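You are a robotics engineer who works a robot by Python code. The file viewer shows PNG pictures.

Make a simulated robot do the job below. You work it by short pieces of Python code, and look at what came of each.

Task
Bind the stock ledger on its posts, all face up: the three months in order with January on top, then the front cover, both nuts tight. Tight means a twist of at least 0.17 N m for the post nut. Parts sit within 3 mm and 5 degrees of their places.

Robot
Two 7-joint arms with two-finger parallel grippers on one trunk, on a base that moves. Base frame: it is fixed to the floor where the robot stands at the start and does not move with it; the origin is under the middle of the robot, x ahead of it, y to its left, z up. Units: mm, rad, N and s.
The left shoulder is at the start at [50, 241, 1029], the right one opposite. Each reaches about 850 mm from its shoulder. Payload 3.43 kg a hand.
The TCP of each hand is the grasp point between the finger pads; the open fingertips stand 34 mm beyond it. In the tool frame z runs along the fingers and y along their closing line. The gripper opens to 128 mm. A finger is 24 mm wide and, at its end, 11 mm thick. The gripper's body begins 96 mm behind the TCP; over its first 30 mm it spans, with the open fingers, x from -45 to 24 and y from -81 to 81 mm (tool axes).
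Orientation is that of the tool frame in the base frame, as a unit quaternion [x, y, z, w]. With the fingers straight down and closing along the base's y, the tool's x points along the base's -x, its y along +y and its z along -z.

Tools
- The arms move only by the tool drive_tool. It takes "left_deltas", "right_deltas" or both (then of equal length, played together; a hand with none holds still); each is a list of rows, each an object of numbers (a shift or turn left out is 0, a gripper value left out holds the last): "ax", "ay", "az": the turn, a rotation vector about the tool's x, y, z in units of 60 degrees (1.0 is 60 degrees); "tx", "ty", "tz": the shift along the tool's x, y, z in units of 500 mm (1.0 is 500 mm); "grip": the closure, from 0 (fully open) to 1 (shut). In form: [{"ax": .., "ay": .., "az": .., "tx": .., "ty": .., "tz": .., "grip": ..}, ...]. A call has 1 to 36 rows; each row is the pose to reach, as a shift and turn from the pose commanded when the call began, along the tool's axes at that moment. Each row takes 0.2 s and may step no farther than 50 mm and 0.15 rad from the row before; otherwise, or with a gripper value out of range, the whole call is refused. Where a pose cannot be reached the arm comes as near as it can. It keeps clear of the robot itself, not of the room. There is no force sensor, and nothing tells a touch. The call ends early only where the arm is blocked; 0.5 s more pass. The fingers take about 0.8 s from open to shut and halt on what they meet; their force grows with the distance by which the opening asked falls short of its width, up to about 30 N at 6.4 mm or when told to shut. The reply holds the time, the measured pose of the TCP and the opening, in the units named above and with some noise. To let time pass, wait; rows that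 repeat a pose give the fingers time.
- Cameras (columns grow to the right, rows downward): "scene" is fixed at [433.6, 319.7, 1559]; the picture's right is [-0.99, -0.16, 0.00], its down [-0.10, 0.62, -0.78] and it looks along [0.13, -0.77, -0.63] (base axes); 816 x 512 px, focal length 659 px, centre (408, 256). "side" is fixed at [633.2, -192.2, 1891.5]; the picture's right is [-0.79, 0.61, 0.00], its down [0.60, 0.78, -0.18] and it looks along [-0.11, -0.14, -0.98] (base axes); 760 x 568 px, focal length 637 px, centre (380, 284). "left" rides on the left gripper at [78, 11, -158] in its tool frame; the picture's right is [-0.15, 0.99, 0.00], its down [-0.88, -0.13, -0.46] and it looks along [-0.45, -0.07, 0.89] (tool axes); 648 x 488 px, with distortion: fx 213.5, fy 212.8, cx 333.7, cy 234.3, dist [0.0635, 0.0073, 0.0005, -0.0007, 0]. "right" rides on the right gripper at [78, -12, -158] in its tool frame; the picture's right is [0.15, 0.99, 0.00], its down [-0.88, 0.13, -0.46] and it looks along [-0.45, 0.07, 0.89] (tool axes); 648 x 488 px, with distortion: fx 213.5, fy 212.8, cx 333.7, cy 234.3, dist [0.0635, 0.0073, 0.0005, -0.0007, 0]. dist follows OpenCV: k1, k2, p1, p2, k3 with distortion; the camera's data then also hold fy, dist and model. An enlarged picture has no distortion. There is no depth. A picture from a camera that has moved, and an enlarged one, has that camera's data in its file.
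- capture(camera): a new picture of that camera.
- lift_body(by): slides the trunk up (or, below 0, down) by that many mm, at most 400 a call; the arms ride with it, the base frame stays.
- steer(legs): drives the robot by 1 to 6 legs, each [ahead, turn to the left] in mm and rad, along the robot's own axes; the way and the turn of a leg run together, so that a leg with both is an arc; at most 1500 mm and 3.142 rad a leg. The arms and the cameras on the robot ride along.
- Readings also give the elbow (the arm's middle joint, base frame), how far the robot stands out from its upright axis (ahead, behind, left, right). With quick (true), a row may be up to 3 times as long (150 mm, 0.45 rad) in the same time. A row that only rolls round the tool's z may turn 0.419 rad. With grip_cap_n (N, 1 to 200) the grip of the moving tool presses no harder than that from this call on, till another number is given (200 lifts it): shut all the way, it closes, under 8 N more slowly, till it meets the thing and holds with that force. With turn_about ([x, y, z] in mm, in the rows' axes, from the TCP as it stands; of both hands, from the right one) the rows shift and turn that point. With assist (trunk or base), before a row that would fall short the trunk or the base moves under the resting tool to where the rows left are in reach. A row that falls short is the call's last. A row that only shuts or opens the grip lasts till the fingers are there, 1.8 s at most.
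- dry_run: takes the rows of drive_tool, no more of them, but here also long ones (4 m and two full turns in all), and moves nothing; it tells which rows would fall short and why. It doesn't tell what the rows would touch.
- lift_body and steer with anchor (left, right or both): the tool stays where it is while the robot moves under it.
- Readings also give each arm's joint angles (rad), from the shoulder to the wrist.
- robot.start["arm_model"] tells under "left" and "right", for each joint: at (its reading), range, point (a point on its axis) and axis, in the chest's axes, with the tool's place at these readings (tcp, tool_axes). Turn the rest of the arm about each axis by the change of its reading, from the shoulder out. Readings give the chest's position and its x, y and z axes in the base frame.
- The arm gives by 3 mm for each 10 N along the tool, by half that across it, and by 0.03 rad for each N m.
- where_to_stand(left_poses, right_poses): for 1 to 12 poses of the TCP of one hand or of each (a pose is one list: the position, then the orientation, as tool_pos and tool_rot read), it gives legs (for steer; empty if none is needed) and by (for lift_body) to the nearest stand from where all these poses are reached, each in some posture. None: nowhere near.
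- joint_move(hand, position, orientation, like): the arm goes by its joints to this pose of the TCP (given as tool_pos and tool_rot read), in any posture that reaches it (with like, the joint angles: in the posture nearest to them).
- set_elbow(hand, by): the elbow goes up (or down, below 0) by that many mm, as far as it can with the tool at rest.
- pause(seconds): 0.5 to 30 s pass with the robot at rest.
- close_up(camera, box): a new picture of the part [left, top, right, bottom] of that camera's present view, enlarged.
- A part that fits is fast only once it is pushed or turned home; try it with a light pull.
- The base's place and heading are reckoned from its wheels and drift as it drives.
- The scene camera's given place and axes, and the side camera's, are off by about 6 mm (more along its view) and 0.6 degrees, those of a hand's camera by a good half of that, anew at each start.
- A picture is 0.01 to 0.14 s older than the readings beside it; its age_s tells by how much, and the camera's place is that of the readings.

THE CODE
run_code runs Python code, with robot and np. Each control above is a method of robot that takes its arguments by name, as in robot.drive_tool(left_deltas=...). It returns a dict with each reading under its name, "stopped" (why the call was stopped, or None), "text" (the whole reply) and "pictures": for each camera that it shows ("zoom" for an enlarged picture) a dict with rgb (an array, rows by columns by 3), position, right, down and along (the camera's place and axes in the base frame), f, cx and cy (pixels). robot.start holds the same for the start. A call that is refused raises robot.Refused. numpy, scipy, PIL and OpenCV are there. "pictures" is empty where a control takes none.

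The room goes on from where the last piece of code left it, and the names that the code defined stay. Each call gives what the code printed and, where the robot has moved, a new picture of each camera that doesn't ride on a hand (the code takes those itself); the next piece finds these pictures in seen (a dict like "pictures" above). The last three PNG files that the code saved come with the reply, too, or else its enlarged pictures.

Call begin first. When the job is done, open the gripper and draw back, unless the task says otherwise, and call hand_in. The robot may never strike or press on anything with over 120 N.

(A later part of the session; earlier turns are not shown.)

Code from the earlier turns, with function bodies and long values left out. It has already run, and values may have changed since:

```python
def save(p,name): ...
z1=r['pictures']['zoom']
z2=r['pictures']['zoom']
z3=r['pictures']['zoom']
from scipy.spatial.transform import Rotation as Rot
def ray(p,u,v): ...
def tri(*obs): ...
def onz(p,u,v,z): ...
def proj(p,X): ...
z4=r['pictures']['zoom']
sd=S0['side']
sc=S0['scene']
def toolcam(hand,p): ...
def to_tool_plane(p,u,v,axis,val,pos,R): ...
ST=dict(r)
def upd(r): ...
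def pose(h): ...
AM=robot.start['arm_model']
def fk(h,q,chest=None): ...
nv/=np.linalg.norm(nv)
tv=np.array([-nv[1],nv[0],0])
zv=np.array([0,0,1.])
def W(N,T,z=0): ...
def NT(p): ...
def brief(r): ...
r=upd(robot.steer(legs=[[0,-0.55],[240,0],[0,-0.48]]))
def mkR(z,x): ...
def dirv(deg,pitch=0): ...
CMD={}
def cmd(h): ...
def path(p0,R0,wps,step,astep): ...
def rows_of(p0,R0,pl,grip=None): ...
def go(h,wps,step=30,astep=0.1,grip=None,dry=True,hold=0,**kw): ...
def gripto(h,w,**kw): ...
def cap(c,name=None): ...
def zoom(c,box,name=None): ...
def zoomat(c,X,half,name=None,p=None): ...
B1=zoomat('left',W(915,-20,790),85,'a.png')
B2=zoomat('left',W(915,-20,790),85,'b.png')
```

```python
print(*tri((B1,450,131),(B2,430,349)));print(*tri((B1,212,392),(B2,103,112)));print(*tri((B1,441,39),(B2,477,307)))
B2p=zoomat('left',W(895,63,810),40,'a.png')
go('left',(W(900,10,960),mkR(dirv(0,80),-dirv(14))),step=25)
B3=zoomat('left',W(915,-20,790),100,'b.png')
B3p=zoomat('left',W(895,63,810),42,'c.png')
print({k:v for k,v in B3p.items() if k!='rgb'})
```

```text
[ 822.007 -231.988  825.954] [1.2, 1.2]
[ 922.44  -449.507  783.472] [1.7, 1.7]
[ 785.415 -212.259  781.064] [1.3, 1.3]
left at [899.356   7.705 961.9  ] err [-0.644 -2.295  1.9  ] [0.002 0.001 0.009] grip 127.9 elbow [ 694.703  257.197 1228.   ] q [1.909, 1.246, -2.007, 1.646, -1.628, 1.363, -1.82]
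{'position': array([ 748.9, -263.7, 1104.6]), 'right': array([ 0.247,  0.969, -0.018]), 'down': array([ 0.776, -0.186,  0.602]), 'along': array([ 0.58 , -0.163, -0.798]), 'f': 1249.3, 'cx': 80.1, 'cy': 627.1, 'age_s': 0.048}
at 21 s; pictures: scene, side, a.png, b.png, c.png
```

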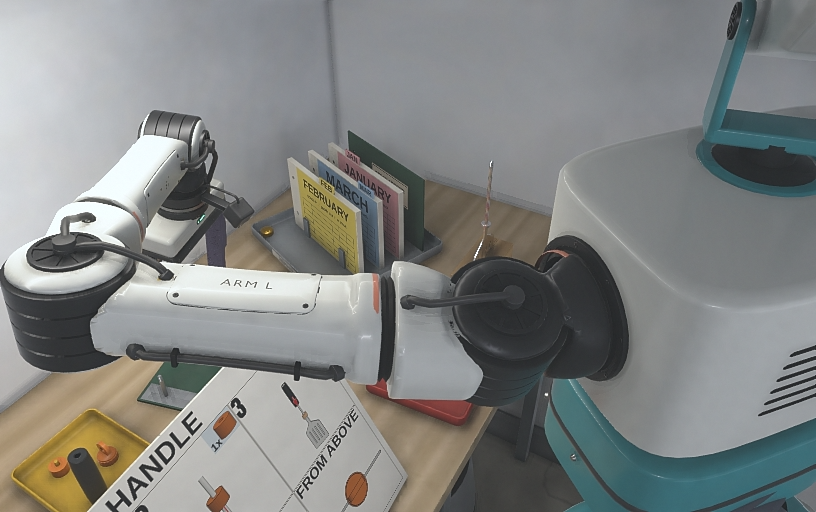

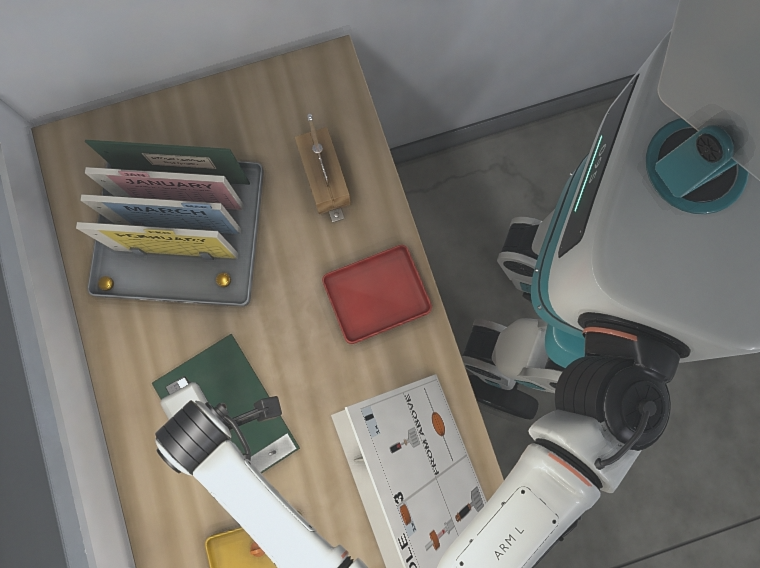

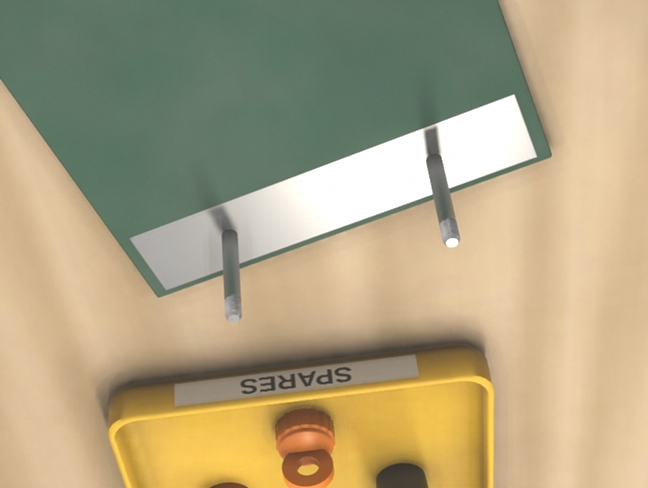

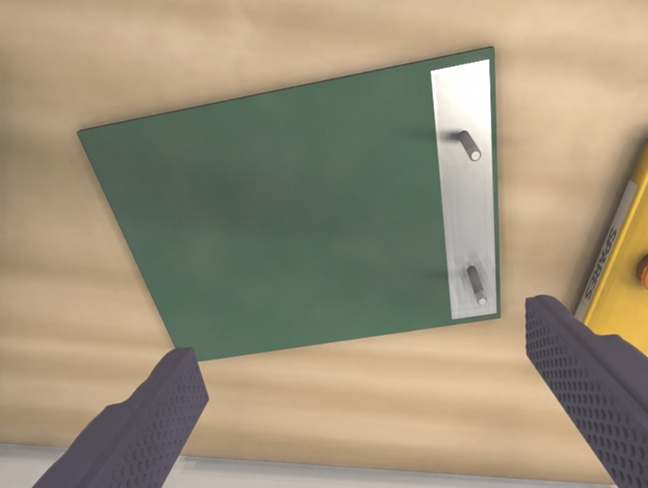

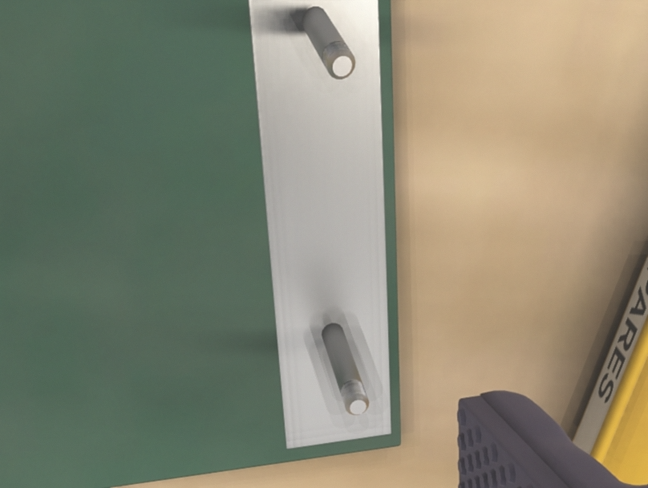

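```python
go('left',[(W(880,-40,1020),mkR(dirv(0,80),-dirv(0))),(W(860,-200,1050),mkR(dirv(-60,75),-dirv(-60)))],step=30)
C1=zoomat('left',W(900,-350,860),110,'a.png')
go('left',[(W(800,-290,1090),mkR(dirv(-20,75),-dirv(-20)))],step=30)
C2=zoomat('left',W(900,-370,880),100,'b.png')
C2f=cap('left','c.png')
```

```text
left at [ 859.697 -201.33  1053.4  ] err [-0.303 -1.33   3.4  ] [ 0.004 -0.002  0.006] grip 127.9 elbow [ 729.402  139.113 1267.9  ] q [1.906, 0.819, -1.822, 1.443, -1.405, 1.34, -2.908]
left at [ 799.155 -292.066 1093.5  ] err [-0.845 -2.066  3.5  ] [-0.004  0.001 -0.001] grip 127.9 elbow [ 703.272   26.909 1309.9  ] q [1.979, 0.443, -1.836, 1.314, -1.436, 1.487, -1.972]
at 26 s; pictures: scene, side, a.png, b.png, c.png
```

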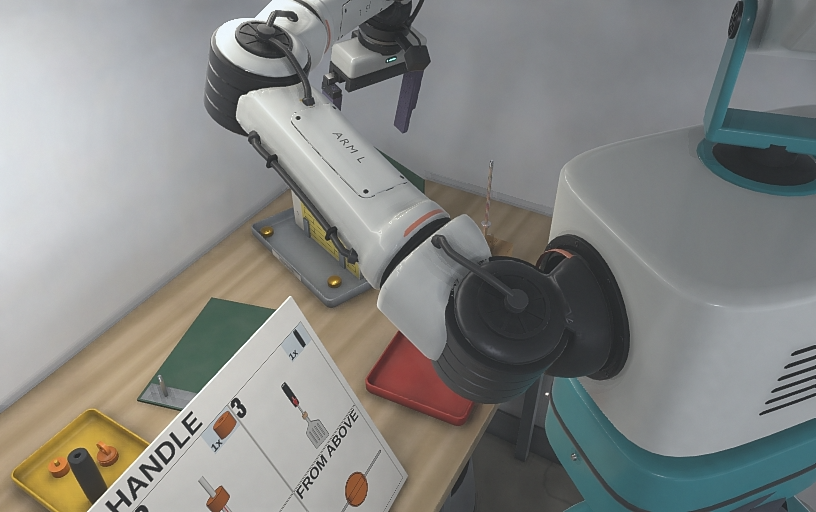

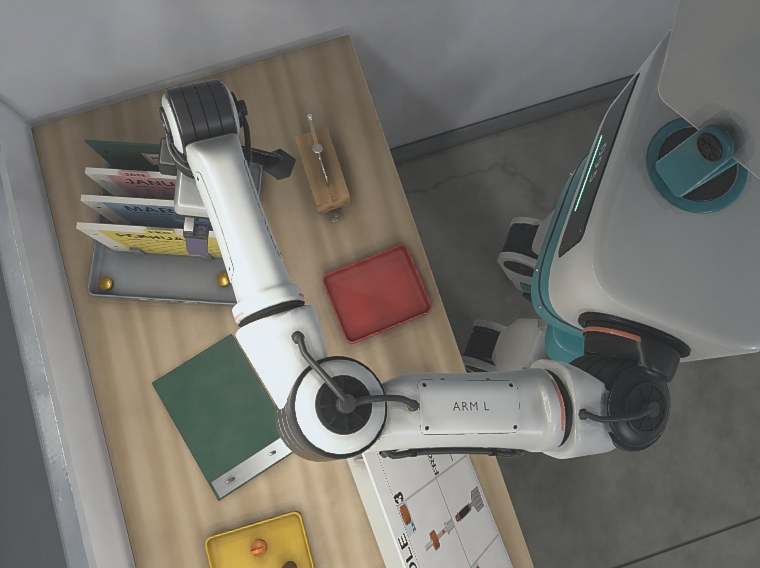

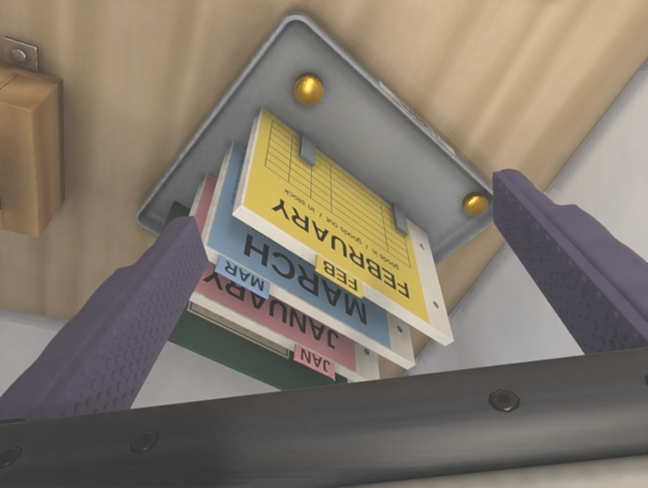

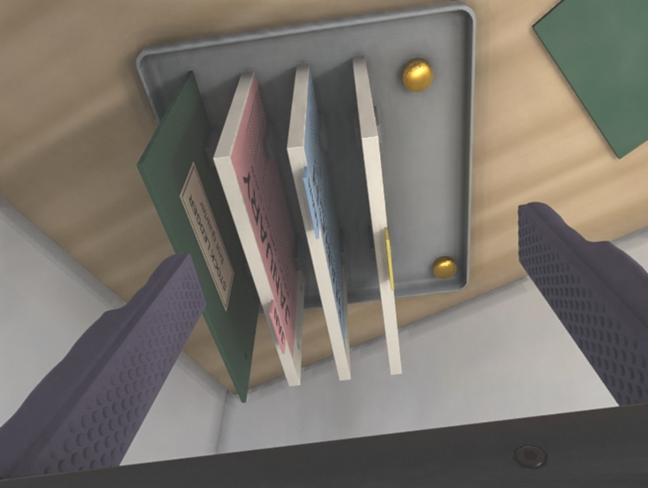

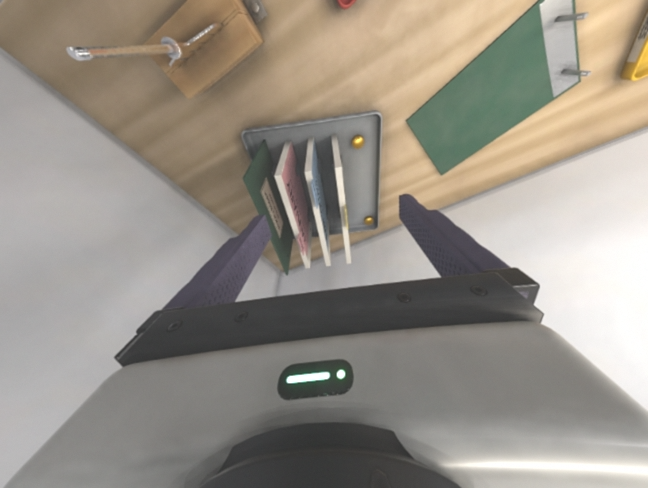

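```python
from scipy.optimize import least_squares
OBS=[]
def addobs(cam,pic,grp,**pts): OBS.append((cam,pic,grp,pts))
addobs('left',B1,'B1',bA=(94,202),bB=(212,392),bD=(441,39),sA=(390,72),sD=(440,49),sB=(468,287),pN=(450,131),pF=(492,260))
addobs('left',B2,'B2',bB=(103,112),bC=(290,375),bD=(477,307),pN=(430,349),pF=(326,383))
addobs('left',B2p,'B2',bC=(159,296),bD=(551,155),sA=(514,95),sD=(536,157),sB=(130,237),sC=(165,290),pN=(452,242),pF=(234,318))
addobs('left',B3,'B3',bA=(79,131),bD=(494,48),bC=(500,317),sA=(431,70),sD=(489,59),sB=(452,319),sC=(496,314),pN=(475,155),pF=(482,301))
addobs('left',B3p,'B3',pN=(342,66),pF=(358,407),sB=(287,448),sC=(390,433),bC=(400,445))
addobs('side',z2,None,bA=(400,41),bB=(161,188),bC=(361,541),bD=(604,383),sA=(567,339),sD=(593,384),sB=(339,486),sC=(365,531),pN=(514,401),pF=(386,484))
addobs('scene',z4,None,bB=(414,63),bC=(141,437),sB=(194,378),sC=(153,433),pF=(223,351))
addobs('left',C1,'C1',fTRf=(242,205),fTRb=(232,214),fTLf=(453,340),fTLb=(446,346),fBRf=(261,109),H1=(436,305),H2=(423,246),mTLf=(415,364))
addobs('left',C2,'C2',fTRf=(378,137),fTRb=(362,138),fTLf=(401,373),fTLb=(391,374),mTRf=(303,146),mTRb=(287,148),mTLf=(351,378),mTLb=(340,380),jTRf=(230,156),jTRb=(214,158),jTLf=(301,384),jTLb=(290,386),cTRb=(137,164),cTLb=(243,402),fBRf=(365,58),bA=(533,27),bB=(619,158))
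addobs('left',C2f,'C2',spat=(71,53),pN=(584,16),pF=(588,73))
addobs('side',z1,None,fTLb=(129,305),fTLf=(127,318),fTRb=(508,329),fTRf=(507,342),fBRf=(560,401),H1=(177,336),H2=(233,369),mTLb=(140,230),mTLf=(139,243),mTRb=(517,254),mTRf=(516,267),jTLb=(152,156),jTLf=(151,169),jTRb=(526,180),jTRf=(525,193),cTLb=(151,81),cTRb=(543,104))
addobs('scene',z3,None,fTLf=(255,120),fTLb=(265,116),fTRf=(423,249),fTRb=(434,243),fBRf=(432,412),H1=(270,164),H2=(281,251),mTLf=(306,101),mTLb=(316,97),mTRf=(476,225),mTRb=(487,219),jTLf=(355,83),jTLb=(365,80),jTRf=(527,203),jTRb=(538,198),cTLb=(406,50),cTRb=(590,168),spat=(753,125))
addobs('side',sd,None,spat=(310,115),signT=(347,407))
addobs('scene',sc,None,signT=(290,296))
CAL={c:np.zeros(6) for c in('left','right','side','scene')}
def corr(p,d):
    M=np.stack([p['right'],p['down'],p['along']],1)
    U,_,Vt=np.linalg.svd(M);M=U@Vt
    q={k:v for k,v in p.items()};q['position']=np.array(p['position'])+M@d[:3]
    M2=M@Rot.from_rotvec(d[3:]*1e-3).as_matrix();q['right'],q['down'],q['along']=M2.T
    return q
def bundle(OBS,extra=None,verbose=True):
    names=sorted({k for o in OBS for k in o[3]});grps=sorted({o[2] for o in OBS if o[2]});cams=list(CAL)
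    X0=[]
    for n in names:
        ob=[(corr(o[1],CAL[o[0]]),*o[3][n]) for o in OBS if n in o[3]];X0.append(tri(*ob)[0])
    x0=np.concatenate([np.concatenate([CAL[c] for c in cams]),np.zeros(6*len(grps)),np.ravel(X0)])
    nc=24;ng=6*len(grps)
    def unpack(x): return {c:x[6*i:6*i+6] for i,c in enumerate(cams)},{g:x[nc+6*i:nc+6*i+6] for i,g in enumerate(grps)},dict(zip(names,x[nc+ng:].reshape(-1,3)))
    def res(x,show=False):
        C,G,X=unpack(x);r=[]
        for cam,p,g,pts in OBS:
            q=corr(p,C[cam]+(G[g] if g else 0));e=proj(q,np.array([X[k] for k in pts]))-np.array(list(pts.values()));r.append(e.ravel()/0.9)
            if show: print(cam,g,'rms',np.sqrt((e**2).mean()).round(2),{k:tuple(v.round(1)) for k,v in zip(pts,e) if np.abs(v).max()>2.5})
        for c in cams: r.append(C[c]/(np.array([2.5,2.5,2.5,5,5,5]) if c in('left','right') else np.array([8,8,10,12,12,12])))
        for g in grps: r.append(G[g]/np.array([.4,.4,.4,1,1,1]))
        if extra: r.append(extra(C,X))
        return np.concatenate(r)
    s=least_squares(res,x0,loss='soft_l1',f_scale=2.0,x_scale='jac')
    if verbose: res(s.x,True)
    return unpack(s.x)
C,G,LM=bundle(OBS)
print(C);print(G)
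for k,v in LM.items(): print(k,v,NT(v))
D=lambda a,b:round(float(np.linalg.norm(LM[a]-LM[b])),1)
print(D('pN','pF'),D('H1','H2'),D('bA','bB'),D('bB','bC'),D('fTRf','fTLf'),D('fTRf','fBRf'),D('fTRf','fTRb'),D('cTLb','cTRb'))
```

```text
left B1 rms 0.44 {}
left B2 rms 0.91 {'pF': (np.float64(-0.3), np.float64(2.6))}
left B2 rms 0.42 {}
left B3 rms 0.52 {}
left B3 rms 0.5 {}
side None rms 0.5 {}
scene None rms 0.33 {}
left C1 rms 0.61 {}
left C2 rms 0.51 {}
left C2 rms 0.65 {}
side None rms 0.65 {}
scene None rms 0.46 {}
side None rms 0.38 {}
scene None rms 0.37 {}
{'left': array([ 1.024, -1.333, -0.585, -1.397,  1.31 ,  5.141]), 'right': array([ 0.,  0.,  0.,  0.,  0., -0.]), 'side': array([  0.12 ,   5.053,  10.52 ,   1.21 ,   1.147, -10.671]), 'scene': array([ -2.837,  -1.546,   7.001,  -7.84 , -16.642, -15.31 ])}
{'B1': array([ 0.336,  0.044, -0.245, -0.096,  0.849,  0.111]), 'B2': array([-0.133,  0.045, -0.069, -0.086, -0.274,  0.013]), 'B3': array([-0.147, -0.368,  0.224,  0.517, -0.18 , -0.69 ]), 'C1': array([-0.161,  0.23 ,  0.059, -0.361, -0.395,  0.049]), 'C2': array([ 0.153, -0.009,  0.014, -0.018,  0.11 ,  0.702])}
H1 [ 836.395 -672.556  895.281] [1012.612 -355.676  895.281]
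H2 [ 836.524 -672.545  813.964] [1012.73  -355.623  813.964]
bA [ 766.89  -436.33   779.515] [ 868.415 -156.074  779.515]
bB [ 922.953 -448.807  780.383] [1019.727 -115.874  780.383]
bC [ 940.815 -221.106  780.311] [960.751 104.781 780.311]
bD [ 784.913 -208.864  779.165] [809.669  64.413 779.165]
cTLb [ 757.777 -790.353  937.647] [ 977.704 -492.929  937.647]
cTRb [ 584.465 -639.74   941.781] [ 764.131 -408.62   941.781]
fBRf [ 682.738 -540.401  783.146] [ 823.718 -282.227  783.146]
fTLb [ 841.918 -689.195  927.324] [1023.36  -369.527  927.324]
fTLf [ 847.43  -683.246  926.66 ] [1026.576 -362.081  926.66 ]
fTRb [ 675.942 -546.41   929.394] [ 819.311 -290.156  929.394]
fTRf [ 682.175 -540.338  928.17 ] [ 823.167 -282.355  928.17 ]
jTLb [ 783.502 -757.912  926.368] [ 991.158 -453.773  926.368]
jTLf [ 788.656 -750.373  927.219] [ 993.509 -444.949  927.219]
jTRb [ 617.492 -613.959  929.229] [ 786.689 -373.313  929.229]
jTRf [ 623.417 -607.158  929.092] [ 790.011 -364.927  929.092]
mTLb [ 812.834 -723.733  926.891] [1007.436 -411.778  926.891]
mTLf [ 818.086 -716.697  926.982] [1010.046 -403.395  926.982]
mTRb [ 646.548 -579.976  930.262] [ 802.772 -331.594  930.262]
mTRf [ 652.436 -573.463  929.439] [ 806.154 -323.492  929.439]
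pF [ 901.315 -235.657  824.496] [928.35   77.908 824.496]
pN [ 821.979 -229.432  824.256] [851.469  57.361 824.256]
sA [ 786.993 -241.236  780.616] [822.409  34.581 780.616]
sB [ 933.904 -252.898  780.689] [964.82   72.502 780.689]
sC [ 936.324 -223.539  781.011] [957.326 100.992 781.011]
sD [ 789.457 -211.88   780.71 ] [814.958  63.082 780.71 ]
signT [ 670.795 -209.29  1043.135] [ 702.205   26.013 1043.135]
spat [ 470.045 -571.302 1030.675] [ 633.453 -382.186 1030.675]
79.6 81.3 156.6 228.4 218.5 145.0 8.8 229.6
at 26 s; pictures: none, as the robot has not moved
```

```python
CAL.update(C)
def K(c,p): return corr(p,CAL[c])
sdc=K('side',sd)
for n,(u,v,z) in dict(tc1=(349,35,776),tc2=(33,128,776),tf=(535,566,776),tb=(137,566,776),floor1=(400,163,0),floor2=(470,143,0),trayc=(248,304,795),tray3=(263,163,795),trayL=(89,293,795),red1=(404,247,795),red2=(432,312,795),red3=(350,343,795),red4=(324,276,795),sign1=(436,376,776),sign2=(332,414,776),yel=(300,513,795)).items():
    print(n,NT(onz(sdc,u,v,z)))
print('wall corner',NT(tri((sdc,0,100),(K('scene',sc),333,90))[0]))
print('nutR',*tri((K('left',C1),309,89),(K('left',C2),417,75),(K('side',z1),523,458)));print('nutL',*tri((K('left',C1),476,204),(K('left',C2),445,268),(K('side',z1),205,467)))
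RNG={h:np.array(AM[h]['range']) for h in AM}
def chest_at(N,T,z,deg):
    f=dirv(deg);return W(N,T,z),np.stack([f,np.cross(zv,f),zv],1)
def ik(h,p,R,q0,chest=None,it=80):
    q=np.array(q0,float);Rm=R.as_matrix();lo,hi=RNG[h].T
    for _ in range(it):
        t,Rc,pts,ax=fk(h,q,chest);e=np.r_[(p-t)/300,Rot.from_matrix(Rm@Rc.T).as_rotvec()]
        if np.linalg.norm(e)<1e-3: return q
        J=np.vstack([np.cross(ax,t-pts).T/300,ax.T]);dq=J.T@np.linalg.solve(J@J.T+1e-3*np.eye(6),e)
        q=np.clip(q+dq*min(1,0.4/np.abs(dq).max()),lo+0.02,hi-0.02)
    return None
def margin(h,q): return float(np.min(np.minimum(q-RNG[h][:,0],RNG[h][:,1]-q)))
rs=np.random.RandomState(0)
def iks(h,p,R,chest=None,n=25):
    out=[]
    for i in range(n):
        q=ik(h,p,R,rs.uniform(*RNG[h].T)*0.8,chest,50)
        if q is not None: out.append(q)
    return sorted(out,key=lambda q:-margin(h,q))
ch=chest_at(280,-50,1180,-25)
for side in(1,-1):
    R=mkR(dirv(20),side*dirv(110))
    print('camera side',side)
    for q in iks('right',W(889,-124,850),R,ch)[:8]: print(q,round(margin('right',q),2),NT(fk('right',q,ch)[2][3]))
```

```text
tc1 [ 507.275 -640.183  776.   ]
tc2 [1118.746 -635.017  776.   ]
tf [496.63  359.234 776.   ]
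tb [1114.576  163.138  776.   ]
floor1 [ 375.398 -647.008    0.   ]
floor2 [ 145.755 -643.957    0.   ]
trayc [ 825.016 -194.618  795.   ]
tray3 [ 731.309 -433.683  795.   ]
trayL [1081.56  -295.837  795.   ]
red1 [ 537.572 -209.768  795.   ]
red2 [527.095 -85.874 795.   ]
red3 [677.223 -77.42  795.   ]
red4 [ 686.12  -202.324  795.   ]
sign1 [553.252  19.415 776.   ]
sign2 [742.059  26.759 776.   ]
yel [835.695 162.058 795.   ]
wall corner [1080.648 -585.774  959.891]
nutR [ 723.978 -522.546  783.134] [0.4, 0.6, 1.0]
nutL [ 892.52  -640.795  784.288] [1.1, 0.4, 1.5]
camera side 1
[ 0.8   -0.021 -1.498  0.962 -1.547 -0.456 -2.248] 0.38 [ 436.842 -359.787  965.322]
[ 0.666 -0.049 -1.234  0.961  1.282  0.317  0.944] 0.35 [ 415.576 -341.502  941.373]
[ 0.634 -0.062 -1.169  0.962 -1.964 -0.283 -2.159] 0.34 [ 410.509 -335.525  936.179]
[ 0.617 -0.069 -1.134  0.962  1.117  0.266  1.01 ] 0.33 [ 407.962 -332.258  933.658]
[ 0.606 -0.074 -1.111  0.961  1.069  0.255  1.035] 0.33 [ 406.378 -329.759  932.062]
[ 0.588 -0.084 -1.071  0.961 -2.158 -0.236 -2.061] 0.32 [ 403.595 -325.532  929.39 ]
[ 0.549 -0.108 -0.986  0.961  0.756  0.201  1.223] 0.29 [ 397.938 -315.852  924.241]
[ 0.479 -0.162 -0.823  0.961  0.133  0.161  1.682] 0.24 [ 388.473 -295.359  916.786]
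camera side -1
[ 0.838 -0.02  -1.571  0.962  1.664  0.495 -2.243] 0.38 [ 443.045 -363.215  972.859]
[ 0.921 -0.027 -1.734  0.961  1.802  0.581 -2.214] 0.37 [ 456.901 -367.435  990.288]
[ 0.967 -0.037 -1.824  0.961 -1.267 -0.627  0.949] 0.36 [ 464.541 -368.093 1000.385]
[ 0.651 -0.055 -1.203  0.962  1.235  0.3   -2.182] 0.35 [ 413.082 -338.816  938.823]
[ 0.558 -0.102 -1.007  0.961 -2.324 -0.209  1.182] 0.3 [ 399.283 -318.289  925.426]
[ 0.532 -0.119 -0.948  0.962  0.638  0.187 -1.839] 0.28 [ 395.522 -311.524  922.205]
[ 0.522 -0.126 -0.925  0.961  0.555  0.18  -1.778] 0.27 [ 394.198 -308.599  921.095]
[ 0.382 -0.278 -0.55   0.961 -0.913  0.224 -0.693] 0.12 [ 377.734 -256.619  912.318]
at 26 s; pictures: none, as the robot has not moved
```

```python
def frame(o,X,Y):
    X=np.array(X,float);X/=np.linalg.norm(X);Y=np.array(Y,float);Y=Y-X*(X@Y);Y/=np.linalg.norm(Y)
    return np.array(o,float),Rot.from_matrix(np.stack([X,Y,np.cross(X,Y)],1))
def mul(A,B): return A[0]+A[1].apply(B[0]),A[1]*B[1]
def inv(A): Ri=A[1].inv();return -Ri.apply(A[0]),Ri
def graspL(X=150,Y=45,tilt=35,cam=1):
    t=np.radians(tilt);return np.array([X,Y,0.]),mkR([-np.sin(t),-np.cos(t),0],[cam,0,0])
def graspR(X=180,Y=-45,tilt=5,cam=-1):
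    t=np.radians(tilt);return np.array([X,Y,0.]),mkR([-np.sin(t),np.cos(t),0],[cam,0,0])
def rackframe(c,LM):
    l=(LM[c+'TLf']+LM[c+'TLb'])/2;r=(LM[c+'TRf']+LM[c+'TRb'])/2;X=r-l;X[2]=0;X/=np.linalg.norm(X)
    o=(l+r)/2-X*97-zv*73;return frame(o,X,zv)
def boardframe(pN,pF,z):
    Y=pF-pN;Y[2]=0;o=(pN+pF)/2;o[2]=z;return frame(o,np.cross(Y,zv),Y)
BF=boardframe(LM['pN'].copy(),LM['pF'].copy(),830)
def hoframe(N,T,z,a):  # face down, right TCP at N,T,z ; a = direction of the sheet's top
    R=frame([0,0,0],dirv(a+90),dirv(a))[1];return W(N,T,z)-R.apply([180,-45,0]),R
HO=hoframe(750,-130,1160,62)
print(HO[1].apply([0,0,1]))
def show(h,P,n=6):
    print(h,NT(P[0]))
    for q in iks(h,*P,ch)[:n]: f=fk(h,q,ch);print('  ',q,round(margin(h,q),2),'elb',NT(f[2][3]).round(),'wr',NT(f[2][5]).round())
show('right',mul(HO,graspR()),10)
show('left',mul(HO,graspL()),8)
show('left',mul(rackframe('m',LM),graspL()),6)
show('left',mul(rackframe('j',LM),graspL()),4)
```

```text
[ 0.  0. -1.]
right [ 750. -130. 1160.]
   [ 1.565  0.561 -1.627  1.845  0.339  0.157 -0.364] 0.67 elb [ 408. -539. 1177.] wr [ 621. -328. 1160.]
   [ 1.568  0.561 -1.631  1.845  0.359  0.158 -0.382] 0.67 elb [ 408. -539. 1178.] wr [ 621. -328. 1160.]
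   [ 1.818  0.514 -1.934  1.845  1.194  0.327 -1.068] 0.63 elb [ 413. -528. 1242.] wr [ 621. -328. 1160.]
   [ 1.865  0.497 -1.993  1.845 -1.872 -0.37   2.029] 0.57 elb [ 414. -524. 1254.] wr [ 621. -328. 1160.]
   [ 0.718  0.103 -0.534  1.846 -1.758  0.956  1.055] 0.5 elb [ 411. -401.  958.] wr [ 621. -328. 1160.]
   [ 0.717  0.1   -0.531  1.845 -1.759  0.96   1.054] 0.5 elb [ 411. -400.  958.] wr [ 621. -328. 1160.]
   [ 0.627 -0.089 -0.364  1.845  1.255 -1.169 -2.149] 0.31 elb [ 416. -341.  941.] wr [ 621. -328. 1160.]
   [ 2.14   0.325 -2.346  1.845 -1.562 -0.681  1.938] 0.22 elb [ 422. -476. 1329.] wr [ 621. -328. 1160.]
   [ 2.16   0.305 -2.374  1.845 -1.542 -0.709  1.939] 0.19 elb [ 423. -471. 1335.] wr [ 621. -328. 1160.]
   [ 0.549 -0.381 -0.141  1.845 -2.082  1.455  0.863] 0.02 elb [ 424. -253.  946.] wr [ 621. -328. 1160.]
left [ 818.741  -64.619 1160.   ]
   [ 0.311  0.757  0.152  1.998 -1.253  0.992 -2.249] 0.52 elb [597. 306. 974.] wr [ 790.  169. 1160.]
   [ 0.302  1.175 -0.129  1.997  2.381 -0.626  0.575] 0.48 elb [ 598.  382. 1070.] wr [ 790.  170. 1160.]
   [ 0.485  0.248  0.435  1.998  1.521 -1.536  0.968] 0.47 elb [603. 158. 924.] wr [ 790.  170. 1160.]
   [ 2.369  1.413 -2.507  1.997  0.366  0.516  2.775] 0.06 elb [ 605.  400. 1212.] wr [ 790.  170. 1160.]
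   [ 2.323 -0.085  2.453  1.997 -1.215 -1.987 -0.984] 0.02 elb [ 636.   35. 1380.] wr [ 790.  170. 1160.]
   [ 2.403  0.022  2.546  1.997 -1.315 -1.856 -1.028] 0.02 elb [ 635.   70. 1398.] wr [ 790.  170. 1160.]
   [ 0.56   1.391 -0.531  1.998  2.842 -0.506  0.199] 0.02 elb [ 600.  401. 1134.] wr [ 790.  170. 1160.]
   [ 0.73  -0.127  0.73   1.997  1.214 -1.987  0.873] 0.02 elb [613.  32. 960.] wr [ 790.  170. 1160.]
left [ 857.255 -348.229  900.394]
   [ 1.359 -0.009 -1.522  1.059  0.788 -1.274  1.237] 0.39 elb [ 692.   -1. 1116.] wr [ 731. -299. 1094.]
   [ 1.348 -0.01  -1.503  1.06   0.77  -1.283  1.229] 0.39 elb [ 692.   -1. 1113.] wr [ 731. -299. 1094.]
   [ 1.289 -0.017 -1.4    1.059  0.681 -1.323  1.182] 0.38 elb [ 687.   -1. 1097.] wr [ 731. -299. 1094.]
   [ 1.274 -0.019 -1.374  1.061  0.657 -1.333  1.169] 0.38 elb [ 686.   -1. 1093.] wr [ 731. -299. 1094.]
   [ 1.267 -0.021 -1.361  1.059  0.646 -1.338  1.162] 0.38 elb [ 685.   -2. 1091.] wr [ 731. -299. 1094.]
   [ 1.543 -0.029 -1.844  1.06   1.064 -1.122  1.361] 0.37 elb [ 695.   -9. 1166.] wr [ 731. -299. 1094.]
left [ 841.02  -389.839  899.977]
   [ 1.364 -0.178 -1.524  0.845  0.796 -1.24   1.205] 0.22 elb [ 663.  -45. 1119.] wr [ 715. -340. 1093.]
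   [ 1.268 -0.193 -1.323  0.844 -2.539  1.303 -2.016] 0.21 elb [ 655.  -46. 1095.] wr [ 715. -340. 1093.]
   [ 1.255 -0.196 -1.296  0.845  0.576 -1.311  1.114] 0.21 elb [ 654.  -46. 1092.] wr [ 715. -340. 1093.]
   [ 1.201 -0.214 -1.18   0.845  0.463 -1.34   1.062] 0.19 elb [ 647.  -48. 1079.] wr [ 715. -340. 1093.]
at 26 s; pictures: none, as the robot has not moved
```

```python
go('left',(W(760,-250,1200),mkR(dirv(-20,80),-dirv(-20))),step=30)
r=upd(robot.steer(legs=[[0,0.42],[36,0],[0,-0.275]]));CMD.clear();brief(r);print(NT(np.array(ST['chest position'])),np.degrees(ST['robot x, y, heading'][2])+19.45)
ch=(np.array(ST['chest position']),np.array(ST['chest axes']).T)
def track(h,q,wps,ch=None,bias=0.0,step=30,astep=0.1):
    t,Rm,_,_=fk(h,q,ch);pl=path(t,Rot.from_matrix(Rm),wps,step,astep);qs=[]
    mid=RNG[h].mean(1);half=(RNG[h][:,1]-RNG[h][:,0])/2
    for p,R in pl:
        q=ik(h,p,R,q-bias*((q-mid)/half)**3,ch)
        if q is None: return None
        qs.append(q)
    return np.array(qs)
qL=np.array(ST['left_joint angles']);qR=np.array(ST['right_joint angles'])
for cam in(1,):
  for (N,T,z,a) in [(750,-130,1160,62),(760,-200,1160,62),(780,-200,1140,55),(760,-200,1160,75),(800,-220,1150,70),(740,-220,1180,80)]:
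    HO=hoframe(N,T,z,a);F=rackframe('m',LM);P=mul(F,graspL(cam=cam))
    qs=track('left',qL,[(P[0]+[0,0,180],P[1]),mul(HO,graspL(cam=cam))],ch,0.05)
    if qs is None: print(N,T,z,a,'none');continue
    print((N,T,z,a),qs[-1],round(min(margin('left',q) for q in qs),2),NT(fk('left',qs[-1],ch)[2][[3,5]]).round().tolist())
    q=ik('right',*mul(HO,graspR()),[1.2,.4,-1.2,1.7,-1.2,.5,1.0],ch)
    if q is not None: print('      R',q,NT(fk('right',q,ch)[2][[3,5]]).round().tolist())
```

```text
left at [ 759.759 -251.68  1202.6  ] err [-0.241 -1.68   2.6  ] [ 0.002 -0.005  0.006] grip 127.9 elbow [ 687.465   51.552 1354.2  ] q [2.168, 0.476, -1.752, 1.302, -1.251, 1.731, -2.009]
stopped: stopped in leg 2: the robot was blocked (the scanner: something stands in the base's way); the commanded pose is now the measured one | clock 31.5 | base [224.1, -139.2, -0.608] chest [225.7, -140.3, 1198.3]
left NT [ 821.832  -27.731 1201.6  ] grip 127.9 elbow [ 634.479  223.522 1355.4  ] q [2.168, 0.476, -1.751, 1.304, -1.251, 1.731, -2.009]
right NT [ 399.807 -473.281 1275.7  ] grip 10.5 elbow [ 135.052 -530.504 1381.7  ] q [0.339, 2.194, 0.379, 1.888, 2.447, -1.97, 0.522]
[ 259.537  -57.141 1198.3  ] -15.38583394395405
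(750, -130, 1160, 62) [ 0.934  1.05  -0.859  1.757 -0.535  0.635 -2.821] 0.08 [[578.0, 377.0, 1109.0], [790.0, 170.0, 1160.0]]
      R [ 1.141  0.692 -1.171  1.93  -1.328  0.247  1.069] [[418.0, -541.0, 1101.0], [621.0, -328.0, 1160.0]]
(760, -200, 1160, 62) [ 1.006  0.846 -0.906  1.691 -0.766  0.557 -2.655] 0.08 [[614.0, 326.0, 1092.0], [800.0, 100.0, 1160.0]]
      R [ 0.976  0.755 -0.915  1.843 -1.022  0.48   0.717] [[386.0, -550.0, 1076.0], [631.0, -398.0, 1160.0]]
(780, -200, 1140, 55) [ 1.028  0.694 -0.87   1.396 -0.686  0.827 -2.83 ] 0.08 [[632.0, 284.0, 1081.0], [856.0, 93.0, 1140.0]]
      R [ 1.009  0.764 -1.038  1.862 -1.202  0.289  0.871] [[388.0, -552.0, 1081.0], [628.0, -381.0, 1140.0]]
(760, -200, 1160, 75) [ 1.144  1.036 -1.179  1.985 -1.248  0.116 -2.078] 0.08 [[595.0, 368.0, 1133.0], [731.0, 101.0, 1160.0]]
      R [ 0.974  0.624 -0.806  1.605 -0.831  0.849  0.487] [[414.0, -525.0, 1064.0], [679.0, -422.0, 1160.0]]
(800, -220, 1150, 70) [ 1.024  0.815 -0.96   1.683 -0.922  0.391 -2.533] 0.08 [[619.0, 317.0, 1091.0], [798.0, 82.0, 1150.0]]
      R [ 0.99   0.583 -0.804  1.482 -0.855  0.834  0.448] [[424.0, -517.0, 1064.0], [700.0, -434.0, 1150.0]]
(740, -220, 1180, 80) [ 1.121  1.003 -1.112  2.15  -2.582  0.28  -0.74 ] 0.08 [[600.0, 361.0, 1127.0], [685.0, 77.0, 1180.0]]
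      R [ 1.003  0.655 -0.765  1.575 -0.752  0.992  0.475] [[411.0, -533.0, 1074.0], [679.0, -448.0, 1180.0]]
at 32 s; pictures: scene, side
```

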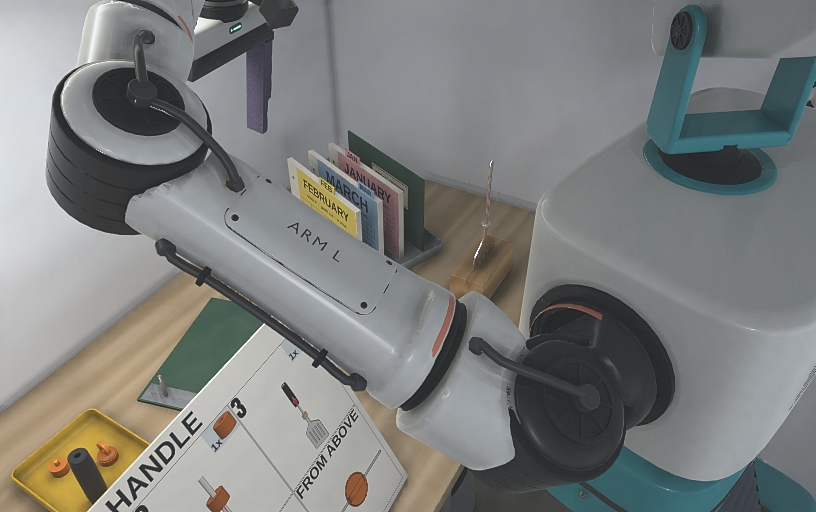

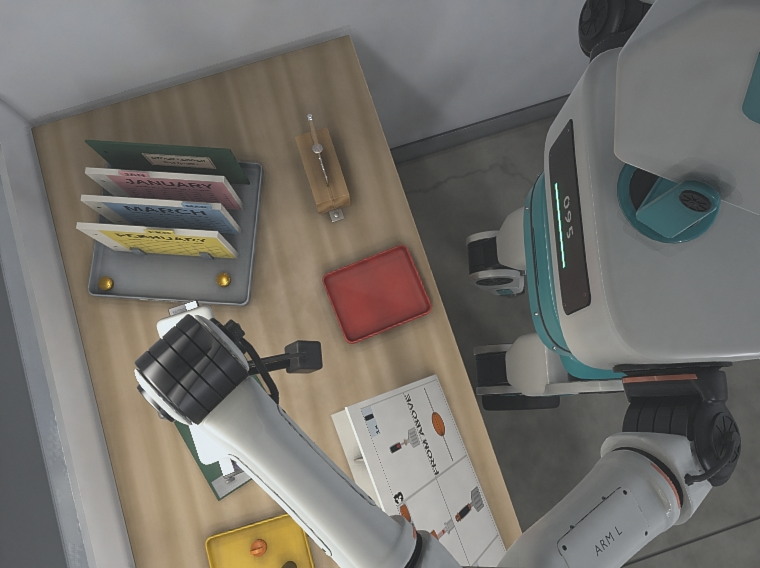

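```python
r=upd(robot.steer(legs=[[0,-0.255]]));CMD.clear();brief(r);print(NT(np.array(ST['chest position'])),np.degrees(ST['robot x, y, heading'][2])+19.45)
ch=(np.array(ST['chest position']),np.array(ST['chest axes']).T)
```

```text
stopped: None | clock 33.1 | base [224.2, -138.8, -0.859] chest [225.4, -140.5, 1198.3]
left NT [ 811.421 -168.533 1202.   ] grip 127.9 elbow [ 691.913  118.239 1355.2  ] q [2.168, 0.476, -1.751, 1.304, -1.253, 1.733, -2.009]
right NT [ 293.275 -495.947 1275.1  ] grip 10.5 elbow [  26.362 -484.892 1379.4  ] q [0.335, 2.194, 0.38, 1.887, 2.445, -1.97, 0.52]
[ 259.321  -57.429 1198.3  ] -29.767074601737715
at 33 s; pictures: scene, side
```

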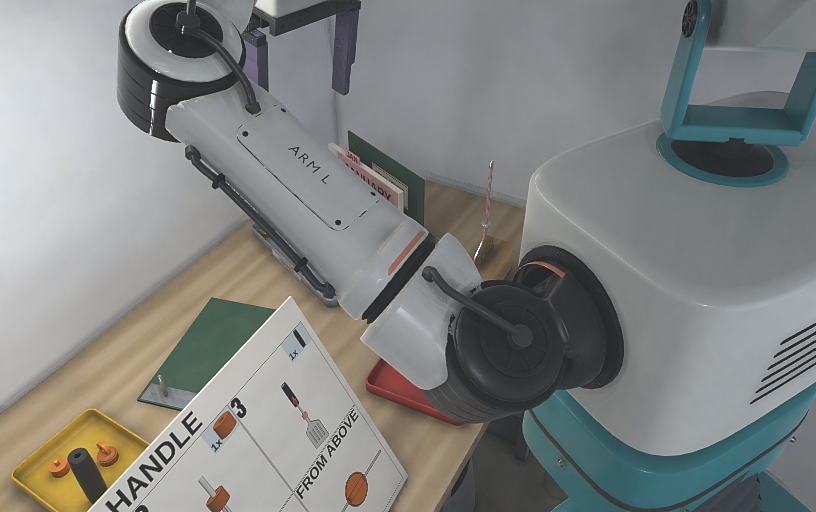

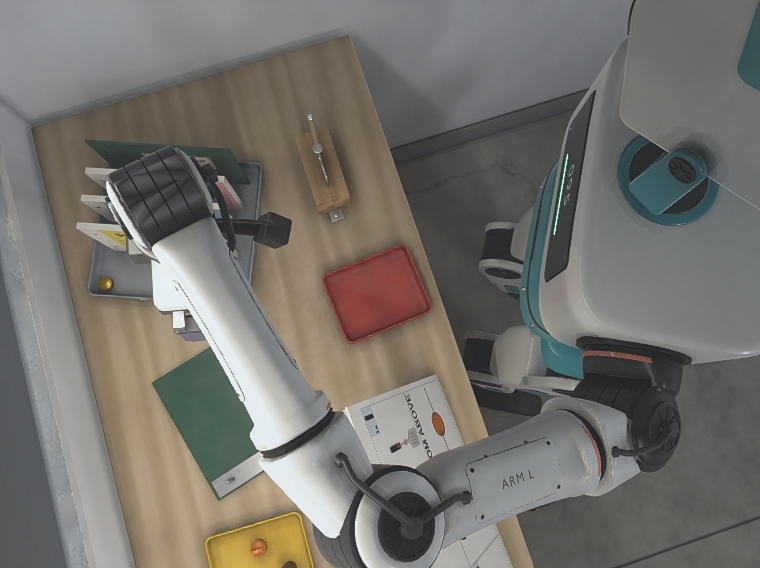

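```python
def sd_box(P,lo,hi):
    d=np.maximum(np.array(lo)-P,P-np.array(hi));return np.linalg.norm(np.maximum(d,0),axis=1)+np.minimum(d.max(1),0)
def env_dist(Pw,rack=True):
    P=NT(Pw);o={}
    o['wallR']=P[:,1]+640;o['wallB']=1135-P[:,0]
    o['table']=sd_box(P,[500,-640,740],[1120,900,776])
    o['spat']=sd_box(P,[627,-395,776],[640,-370,1033]);o['blk']=sd_box(P,[595,-450,776],[665,-300,850])
    o['red']=sd_box(P,[525,-212,776],[688,-75,797])
    u=np.array([149,267])/305.8;Q=P[:,[0,2]]-[553,776];a=Q@u;b=Q@np.array([u[1],-u[0]])
    o['sign']=np.minimum(sd_box(np.stack([a,P[:,1],b],1),[0,18,0],[308,480,10]),sd_box(P,[660,60,776],[745,440,960]))
    o['yel']=sd_box(P,[835,160,776],[1010,290,890])
    if rack:
        Q=P[:,:2]-[823,-282];a=Q@np.array([.931,-.365]);b=Q@np.array([-.365,-.931])
        o['rack']=sd_box(np.stack([a,b,P[:,2]],1),[-8,0,776],[226,140,943])
    Q=P[:,:2]-[825,-195];a=Q@np.array([.931,-.365]);b=Q@np.array([-.365,-.931])
    o['tray']=sd_box(np.stack([a,b,P[:,2]],1),[0,0,776],[278,258,797])
    return o
def arm_spheres(h,q,ch=None):
    t,R,pts,ax=fk(h,q,ch);S=[];tag=[]
    for s in np.linspace(0.3,1,5): S.append([*(pts[1]+(pts[3]-pts[1])*s),55]);tag.append('upper')
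    S.append([*pts[3],72]);tag.append('elbow')
    for s in np.linspace(0,1,7): S.append([*(pts[3]+(pts[5]-pts[3])*s),50]);tag.append('fore')
    cy=11 if h=='left' else -12
    for l,r_,n in [((0,0,-185),42,'wrist'),((78,cy,-165),26,'cam'),((-35,0,-135),22,'motor')]+[((0,y,z),26,'body') for y in(-42,0,42) for z in(-120,-135)]:
        S.append([*(t+R@np.array(l)),r_]);tag.append(n)
    return np.array(S),tag
def clear(h,q,ch=None,rack=True,skip=()):
    S,tag=arm_spheres(h,q,ch);best=(1e9,)
    for k,d in env_dist(S[:,:3],rack).items():
        if k in skip: continue
        d=d-S[:,3];i=d.argmin()
        if d[i]<best[0]: best=(round(float(d[i])),k,tag[i])
    return best
def hoframe(N,T,z,a,roll=90,inp=0):
    up=np.cos(np.radians(roll))*zv+np.sin(np.radians(roll))*dirv(a)
    R=frame([0,0,0],dirv(a+90),up)[1]*Rot.from_rotvec([0,0,np.radians(inp)]);return W(N,T,z)-R.apply([180,-45,0]),R
qL=np.array(ST['left_joint angles'])
import time;t0=time.time()
chl=(ch[0]-[0,0,30],ch[1]);out=[]
while time.time()-t0<35:
    x=rs.uniform([620,-300,1120,45,45,-20],[820,-100,1300,90,90,20]);HO=hoframe(*x)
    a=ik('left',*mul(HO,graspL()),[1.6,.8,-1.5,1.6,-1.3,.8,-2.2],chl,30);b=ik('right',*mul(HO,graspR()),[1.0,.4,-1.0,1.6,-1.2,.6,.8],chl,30)
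    if a is None or b is None: continue
    ca,cb=clear('left',a,chl),clear('right',b,chl)
    sc_=min(margin('left',a),margin('right',b),abs(a[5]),abs(b[5]),ca[0]/200,cb[0]/150)
    out.append((sc_,x,a,b,ca,cb))
out.sort(key=lambda o:-o[0]);print(len(out))
for o in out[:8]: print(round(o[0],2),o[1].round(),o[2].round(2),o[3].round(2),o[4],o[5])
```

```text
1654
0.59 [ 768. -295. 1287.   49.   67.  -13.] [ 1.88  0.91 -1.28  1.62 -1.21  0.79 -1.99] [ 1.08  0.22 -0.57  1.32 -0.78  0.86  0.38] (119, 'sign', 'elbow') (88, 'wallR', 'elbow')
0.56 [ 627. -282. 1294.   62.   48.   -1.] [ 2.27  0.75 -1.34  1.8  -1.33  1.19 -1.53] [ 0.64  0.31 -0.42  1.95 -0.64  0.58  0.4 ] (199, 'sign', 'upper') (95, 'spat', 'fore')
0.55 [ 801. -223. 1292.   79.   69.   20.] [ 1.87  0.97 -1.24  1.4  -0.98  1.06 -2.11] [ 1.16  0.15 -0.72  1.37 -0.94  0.61  0.71] (114, 'sign', 'elbow') (88, 'spat', 'fore')
0.54 [ 760. -294. 1277.   65.   68.    2.] [ 1.9   0.92 -1.32  1.64 -1.24  0.82 -1.86] [ 1.06  0.26 -0.59  1.37 -0.77  0.83  0.49] (122, 'sign', 'elbow') (81, 'wallR', 'elbow')
0.54 [ 754. -261. 1252.   79.   69.   14.] [ 1.88  1.06 -1.33  1.78 -1.23  0.81 -1.77] [ 1.02  0.27 -0.66  1.46 -0.79  0.77  0.57] (108, 'sign', 'elbow') (82, 'spat', 'fore')
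0.54 [ 729. -248. 1283.   70.   64.    2.] [ 2.04  1.04 -1.33  1.83 -1.32  0.93 -1.65] [ 0.98  0.23 -0.6   1.52 -0.75  0.76  0.51] (134, 'sign', 'elbow') (81, 'spat', 'fore')
0.53 [ 707. -286. 1248.   66.   62.    2.] [ 1.98  0.97 -1.37  1.87 -1.38  0.85 -1.63] [ 0.84  0.33 -0.55  1.62 -0.72  0.76  0.44] (132, 'sign', 'elbow') (80, 'spat', 'fore')
0.53 [ 687. -235. 1299.   88.   55.   13.] [ 2.26  0.94 -1.36  1.84 -1.34  1.23 -1.36] [ 0.9   0.24 -0.58  1.67 -0.66  0.7   0.63] (183, 'sign', 'elbow') (79, 'spat', 'fore')
at 33 s; pictures: none, as the robot has not moved
```

```python
HO=hoframe(740,-250,1290,70,65,0)
GR=mul(HO,graspR());PRE=(GR[0]-GR[1].apply([0,0,110]),GR[1])
qpre=ik('right',*PRE,[1.0,.25,-.6,1.5,-.75,.78,.5],chl);print(qpre,clear('right',qpre,chl),NT(PRE[0]),NT(fk('right',qpre,chl)[2][[3,5]]))
qR=np.array(ST['right_joint angles'])
chb=(ch[0]-300*ch[1][:,0],ch[1])
for s in np.linspace(0,1,11):
    q=qR+(qpre-qR)*s;print(round(s,1),clear('right',q,chb),NT(fk('right',q,chb)[0]).round())
# model check of the way from handover to the posts
def tilted(F,deg): return F[0],F[1]*Rot.from_rotvec([0,-np.radians(deg),0])
INS=mul(tilted(BF,7),graspR());print(NT(INS[0]))
q=ik('right',*GR,qpre,chl)
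for sgn in(1,-1):
    MID=(W(800,-170,1150),mkR(dirv(35),sgn*zv))
    qs=track('right',q,[MID,(INS[0]+[0,0,200],INS[1]),INS],chl,0.02)
    print(sgn,None if qs is None else (qs[::4].round(2),[clear('right',x,chl) for x in qs[::4]],qs[-1],clear('right',qs[-1],chl)))
```

```text
[ 0.91   0.376 -0.48   1.435 -0.633  1.042  0.436] (57, 'wallR', 'fore') [ 697.023 -340.046 1243.689] [[ 340.931 -502.599 1003.196]
 [ 604.626 -533.118 1144.332]]
0.0 (229, 'wallR', 'body') [  33. -349. 1276.]
0.1 (157, 'wallR', 'body') [  99. -439. 1272.]
0.2 (86, 'wallR', 'body') [ 150. -532. 1285.]
0.3 (26, 'wallR', 'body') [ 186. -612. 1305.]
0.4 (-17, 'wallR', 'body') [ 217. -664. 1325.]
0.5 (-35, 'wallR', 'body') [ 251. -680. 1343.]
0.6 (-23, 'wallR', 'body') [ 294. -652. 1357.]
0.7 (20, 'wallR', 'cam') [ 345. -580. 1363.]
0.8 (69, 'wallR', 'cam') [ 394. -469. 1354.]
0.9 (140, 'wallR', 'fore') [ 427. -332. 1326.]
1.0 (205, 'wallR', 'fore') [ 436. -191. 1274.]
[ 892.565 -116.585  851.936]
1 None
-1 (array([[ 1.03,  0.22, -0.64,  1.47, -0.74,  0.76,  0.57],
       [ 1.01,  0.31, -0.82,  1.62, -0.75,  0.43,  0.93],
       [ 1.16,  0.41, -1.13,  1.72, -0.68,  0.08,  1.31],
       [ 1.4 ,  0.42, -1.44,  1.76, -0.4 , -0.17,  1.55],
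       [ 1.48,  0.34, -1.55,  1.72, -0.13, -0.26,  1.71],
       [ 1.27,  0.23, -1.4 ,  1.63, -0.09, -0.32,  1.83],
       [ 1.08,  0.09, -1.26,  1.52, -0.06, -0.37,  1.95],
       [ 0.93, -0.07, -1.11,  1.38, -0.04, -0.39,  2.07],
       [ 0.76, -0.18, -1.01,  1.21, -0.14, -0.26,  2.12],
       [ 0.57, -0.32, -0.8 ,  0.85, -0.35,  0.11,  2.01]]), [(79, 'spat', 'fore'), (62, 'spat', 'fore'), (50, 'wallR', 'elbow'), (40, 'wallR', 'elbow'), (55, 'wallR', 'elbow'), (51, 'spat', 'fore'), (42, 'spat', 'fore'), (62, 'spat', 'fore'), (85, 'spat', 'fore'), (36, 'red', 'fore')], array([ 0.566, -0.378, -0.711,  0.696, -0.378,  0.229,  1.932]), (8, 'red', 'fore'))
at 33 s; pictures: none, as the robot has not moved
```

```python
def leg(h,qa,qb,ch,n=9):
    qs=[qa+(qb-qa)*s for s in np.linspace(0,1,n)];T=np.array([fk(h,q,ch)[0] for q in qs])
    d=T[-1]-T[0];d/=np.linalg.norm(d)+1e-9;dev=np.linalg.norm((T-T[0])-np.outer((T-T[0])@d,d),axis=1).max()
    sink=min(T[0,2],T[-1,2])-T[:,2].min()
    Tc=(T-ch[0])@ch[1]
    return min(clear(h,q,ch)[0] for q in qs),dev,sink,Tc[:,0].min()
t0=time.time();out=[]
while time.time()-t0<25:
    qm=(qR+qpre)/2+rs.uniform(-1,1,7)*[1.0,.3,1.2,.6,.8,.6,.3]
    if margin('right',qm)<0.2: continue
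    a=leg('right',qR,qm,chb,6)
    if a[0]<80 or a[1]>170 or a[2]>40 or a[3]<220: continue
    b=leg('right',qm,qpre,chb,6)
    if b[1]>170 or b[2]>40 or b[3]<220: continue
    out.append((min(a[0],b[0]),qm,a,b))
out.sort(key=lambda o:-o[0]);print(len(out))
for o in out[:5]: print(o[0],o[1].round(2),np.round(o[2]),np.round(o[3]),NT(fk('right',o[1],chb)[0]).round())
def tilt2(F,roll,pitch): return F[0],F[1]*Rot.from_rotvec(np.radians([-pitch,-roll,0]))
INS=mul(tilt2(BF,5.5,2),graspR());print(NT(INS[0]),NT(INS[1].apply([0,0,1])))
for q in iks('right',*INS,chl,20)[:6]: print(q.round(2),round(margin('right',q),2),clear('right',q,chl),NT(fk('right',q,chl)[2][3]).round())
```

```text
193
146 [-0.05  1.18 -0.24  2.26  1.34 -0.29  0.61] [146. 102.   2. 247.] [171. 151.   0. 462.] [ 312. -293. 1019.]
138 [ 0.5   1.1  -0.72  2.17  1.69  0.12  0.36] [138. 113.  25. 247.] [147. 115.   0. 508.] [ 375. -275. 1141.]
135 [ 0.26  0.99 -0.32  2.19  1.18 -0.7   0.19] [135. 120.   0. 247.] [171. 161.   0. 501.] [ 350. -305. 1027.]
134 [ 0.67  1.04 -0.55  2.24  1.4  -0.81  0.25] [134. 132.  14. 247.] [140. 148.   0. 470.] [ 352. -238. 1092.]
133 [-0.34  1.07 -0.07  2.21  1.02 -0.36  0.44] [133. 101.   0. 247.] [164. 146.   0. 453.] [ 277. -337.  933.]
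[ 892.995 -116.923  848.817] [ 0.94   0.339 -0.043]
[ 0.86 -0.23 -1.51  0.72 -1.67 -0.36 -2.18] 0.17 (10, 'table', 'body') [ 424. -324.  975.]
[ 0.83 -0.24 -1.44  0.72 -1.76 -0.33 -2.16] 0.16 (10, 'table', 'body') [ 421. -321.  970.]
[ 0.8  -0.24 -1.38  0.72 -1.85 -0.31 -2.14] 0.16 (10, 'table', 'body') [ 417. -318.  965.]
[ 0.71 -0.27 -1.15  0.72 -2.25 -0.23 -1.98] 0.13 (10, 'table', 'body') [ 406. -303.  951.]
[ 0.7  -0.28 -1.11  0.72  0.78  0.21  1.22] 0.13 (10, 'table', 'body') [ 403. -300.  949.]
[ 0.65 -0.3  -0.99  0.72  0.45  0.18  1.43] 0.1 (10, 'table', 'body') [ 398. -290.  943.]
at 33 s; pictures: none, as the robot has not moved
```

```python
def chest(): return np.array(ST['chest position']),np.array(ST['chest axes']).T
def jmove(h,q=None,P=None):
    if P is None:
        t,Rm,_,_=fk(h,q);P=(t,Rot.from_matrix(Rm))
    r=upd(robot.joint_move(hand=h,position=[float(x) for x in P[0]],orientation=[float(x) for x in P[1].as_quat()],like=[float(x) for x in q]))
    CMD.pop(h,None);print(h,'jmove',r['stopped'],NT(ST[h+'_tool_pos']),'q',ST[h+'_joint angles'],'elbow',NT(ST[h+'_elbow']),clear(h,ST[h+'_joint angles']));return r
qm=out[0][1]
r=upd(robot.steer(legs=[[-300,0]]));CMD.clear();brief(r)
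jmove('right',qm)
q1=ik('right',GR[0]-GR[1].apply([0,0,60])+W(-30,60,0),GR[1],qpre,chl);print(q1)
jmove('right',q1);brief(r)
```

```text
stopped: None | clock 35.0 | base [33.6, 93.3, -0.861] chest [23.5, 94.3, 1199.3]
left NT [ 541.712  -19.219 1202.7  ] grip 127.9 elbow [ 423.774  270.015 1357.5  ] q [2.168, 0.478, -1.751, 1.306, -1.253, 1.731, -2.007]
right NT [  22.184 -343.622 1277.   ] grip 10.5 elbow [-249.111 -331.569 1381.   ] q [0.337, 2.194, 0.379, 1.888, 2.445, -1.97, 0.52]
right jmove None [ 301.794 -289.426 1022.1  ] q [-0.072, 1.176, -0.216, 2.274, 1.309, -0.293, 0.642] elbow [-219.591 -391.139 1072.7  ] (178, 'wallR', 'elbow')
[ 0.899  0.318 -0.606  1.693 -0.75   0.744  0.534]
right jmove None [ 420.827  -88.632 1293.2  ] q [0.904, 0.328, -0.623, 1.689, -0.723, 0.733, 0.504] elbow [  81.647 -336.623 1028.2  ] (231, 'wallR', 'elbow')
stopped: None | clock 40.9 | base [33.7, 93.2, -0.861] chest [25.4, 92.1, 1196.4]
left NT [ 544.968  -19.13  1201.3  ] grip 127.9 elbow [ 422.986  268.041 1358.2  ] q [2.168, 0.476, -1.751, 1.304, -1.253, 1.733, -2.009]
right NT [ 420.827  -88.632 1293.2  ] grip 10.5 elbow [  81.647 -336.623 1028.2  ] q [0.904, 0.328, -0.623, 1.689, -0.723, 0.733, 0.504]
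at 41 s; pictures: scene, side
```

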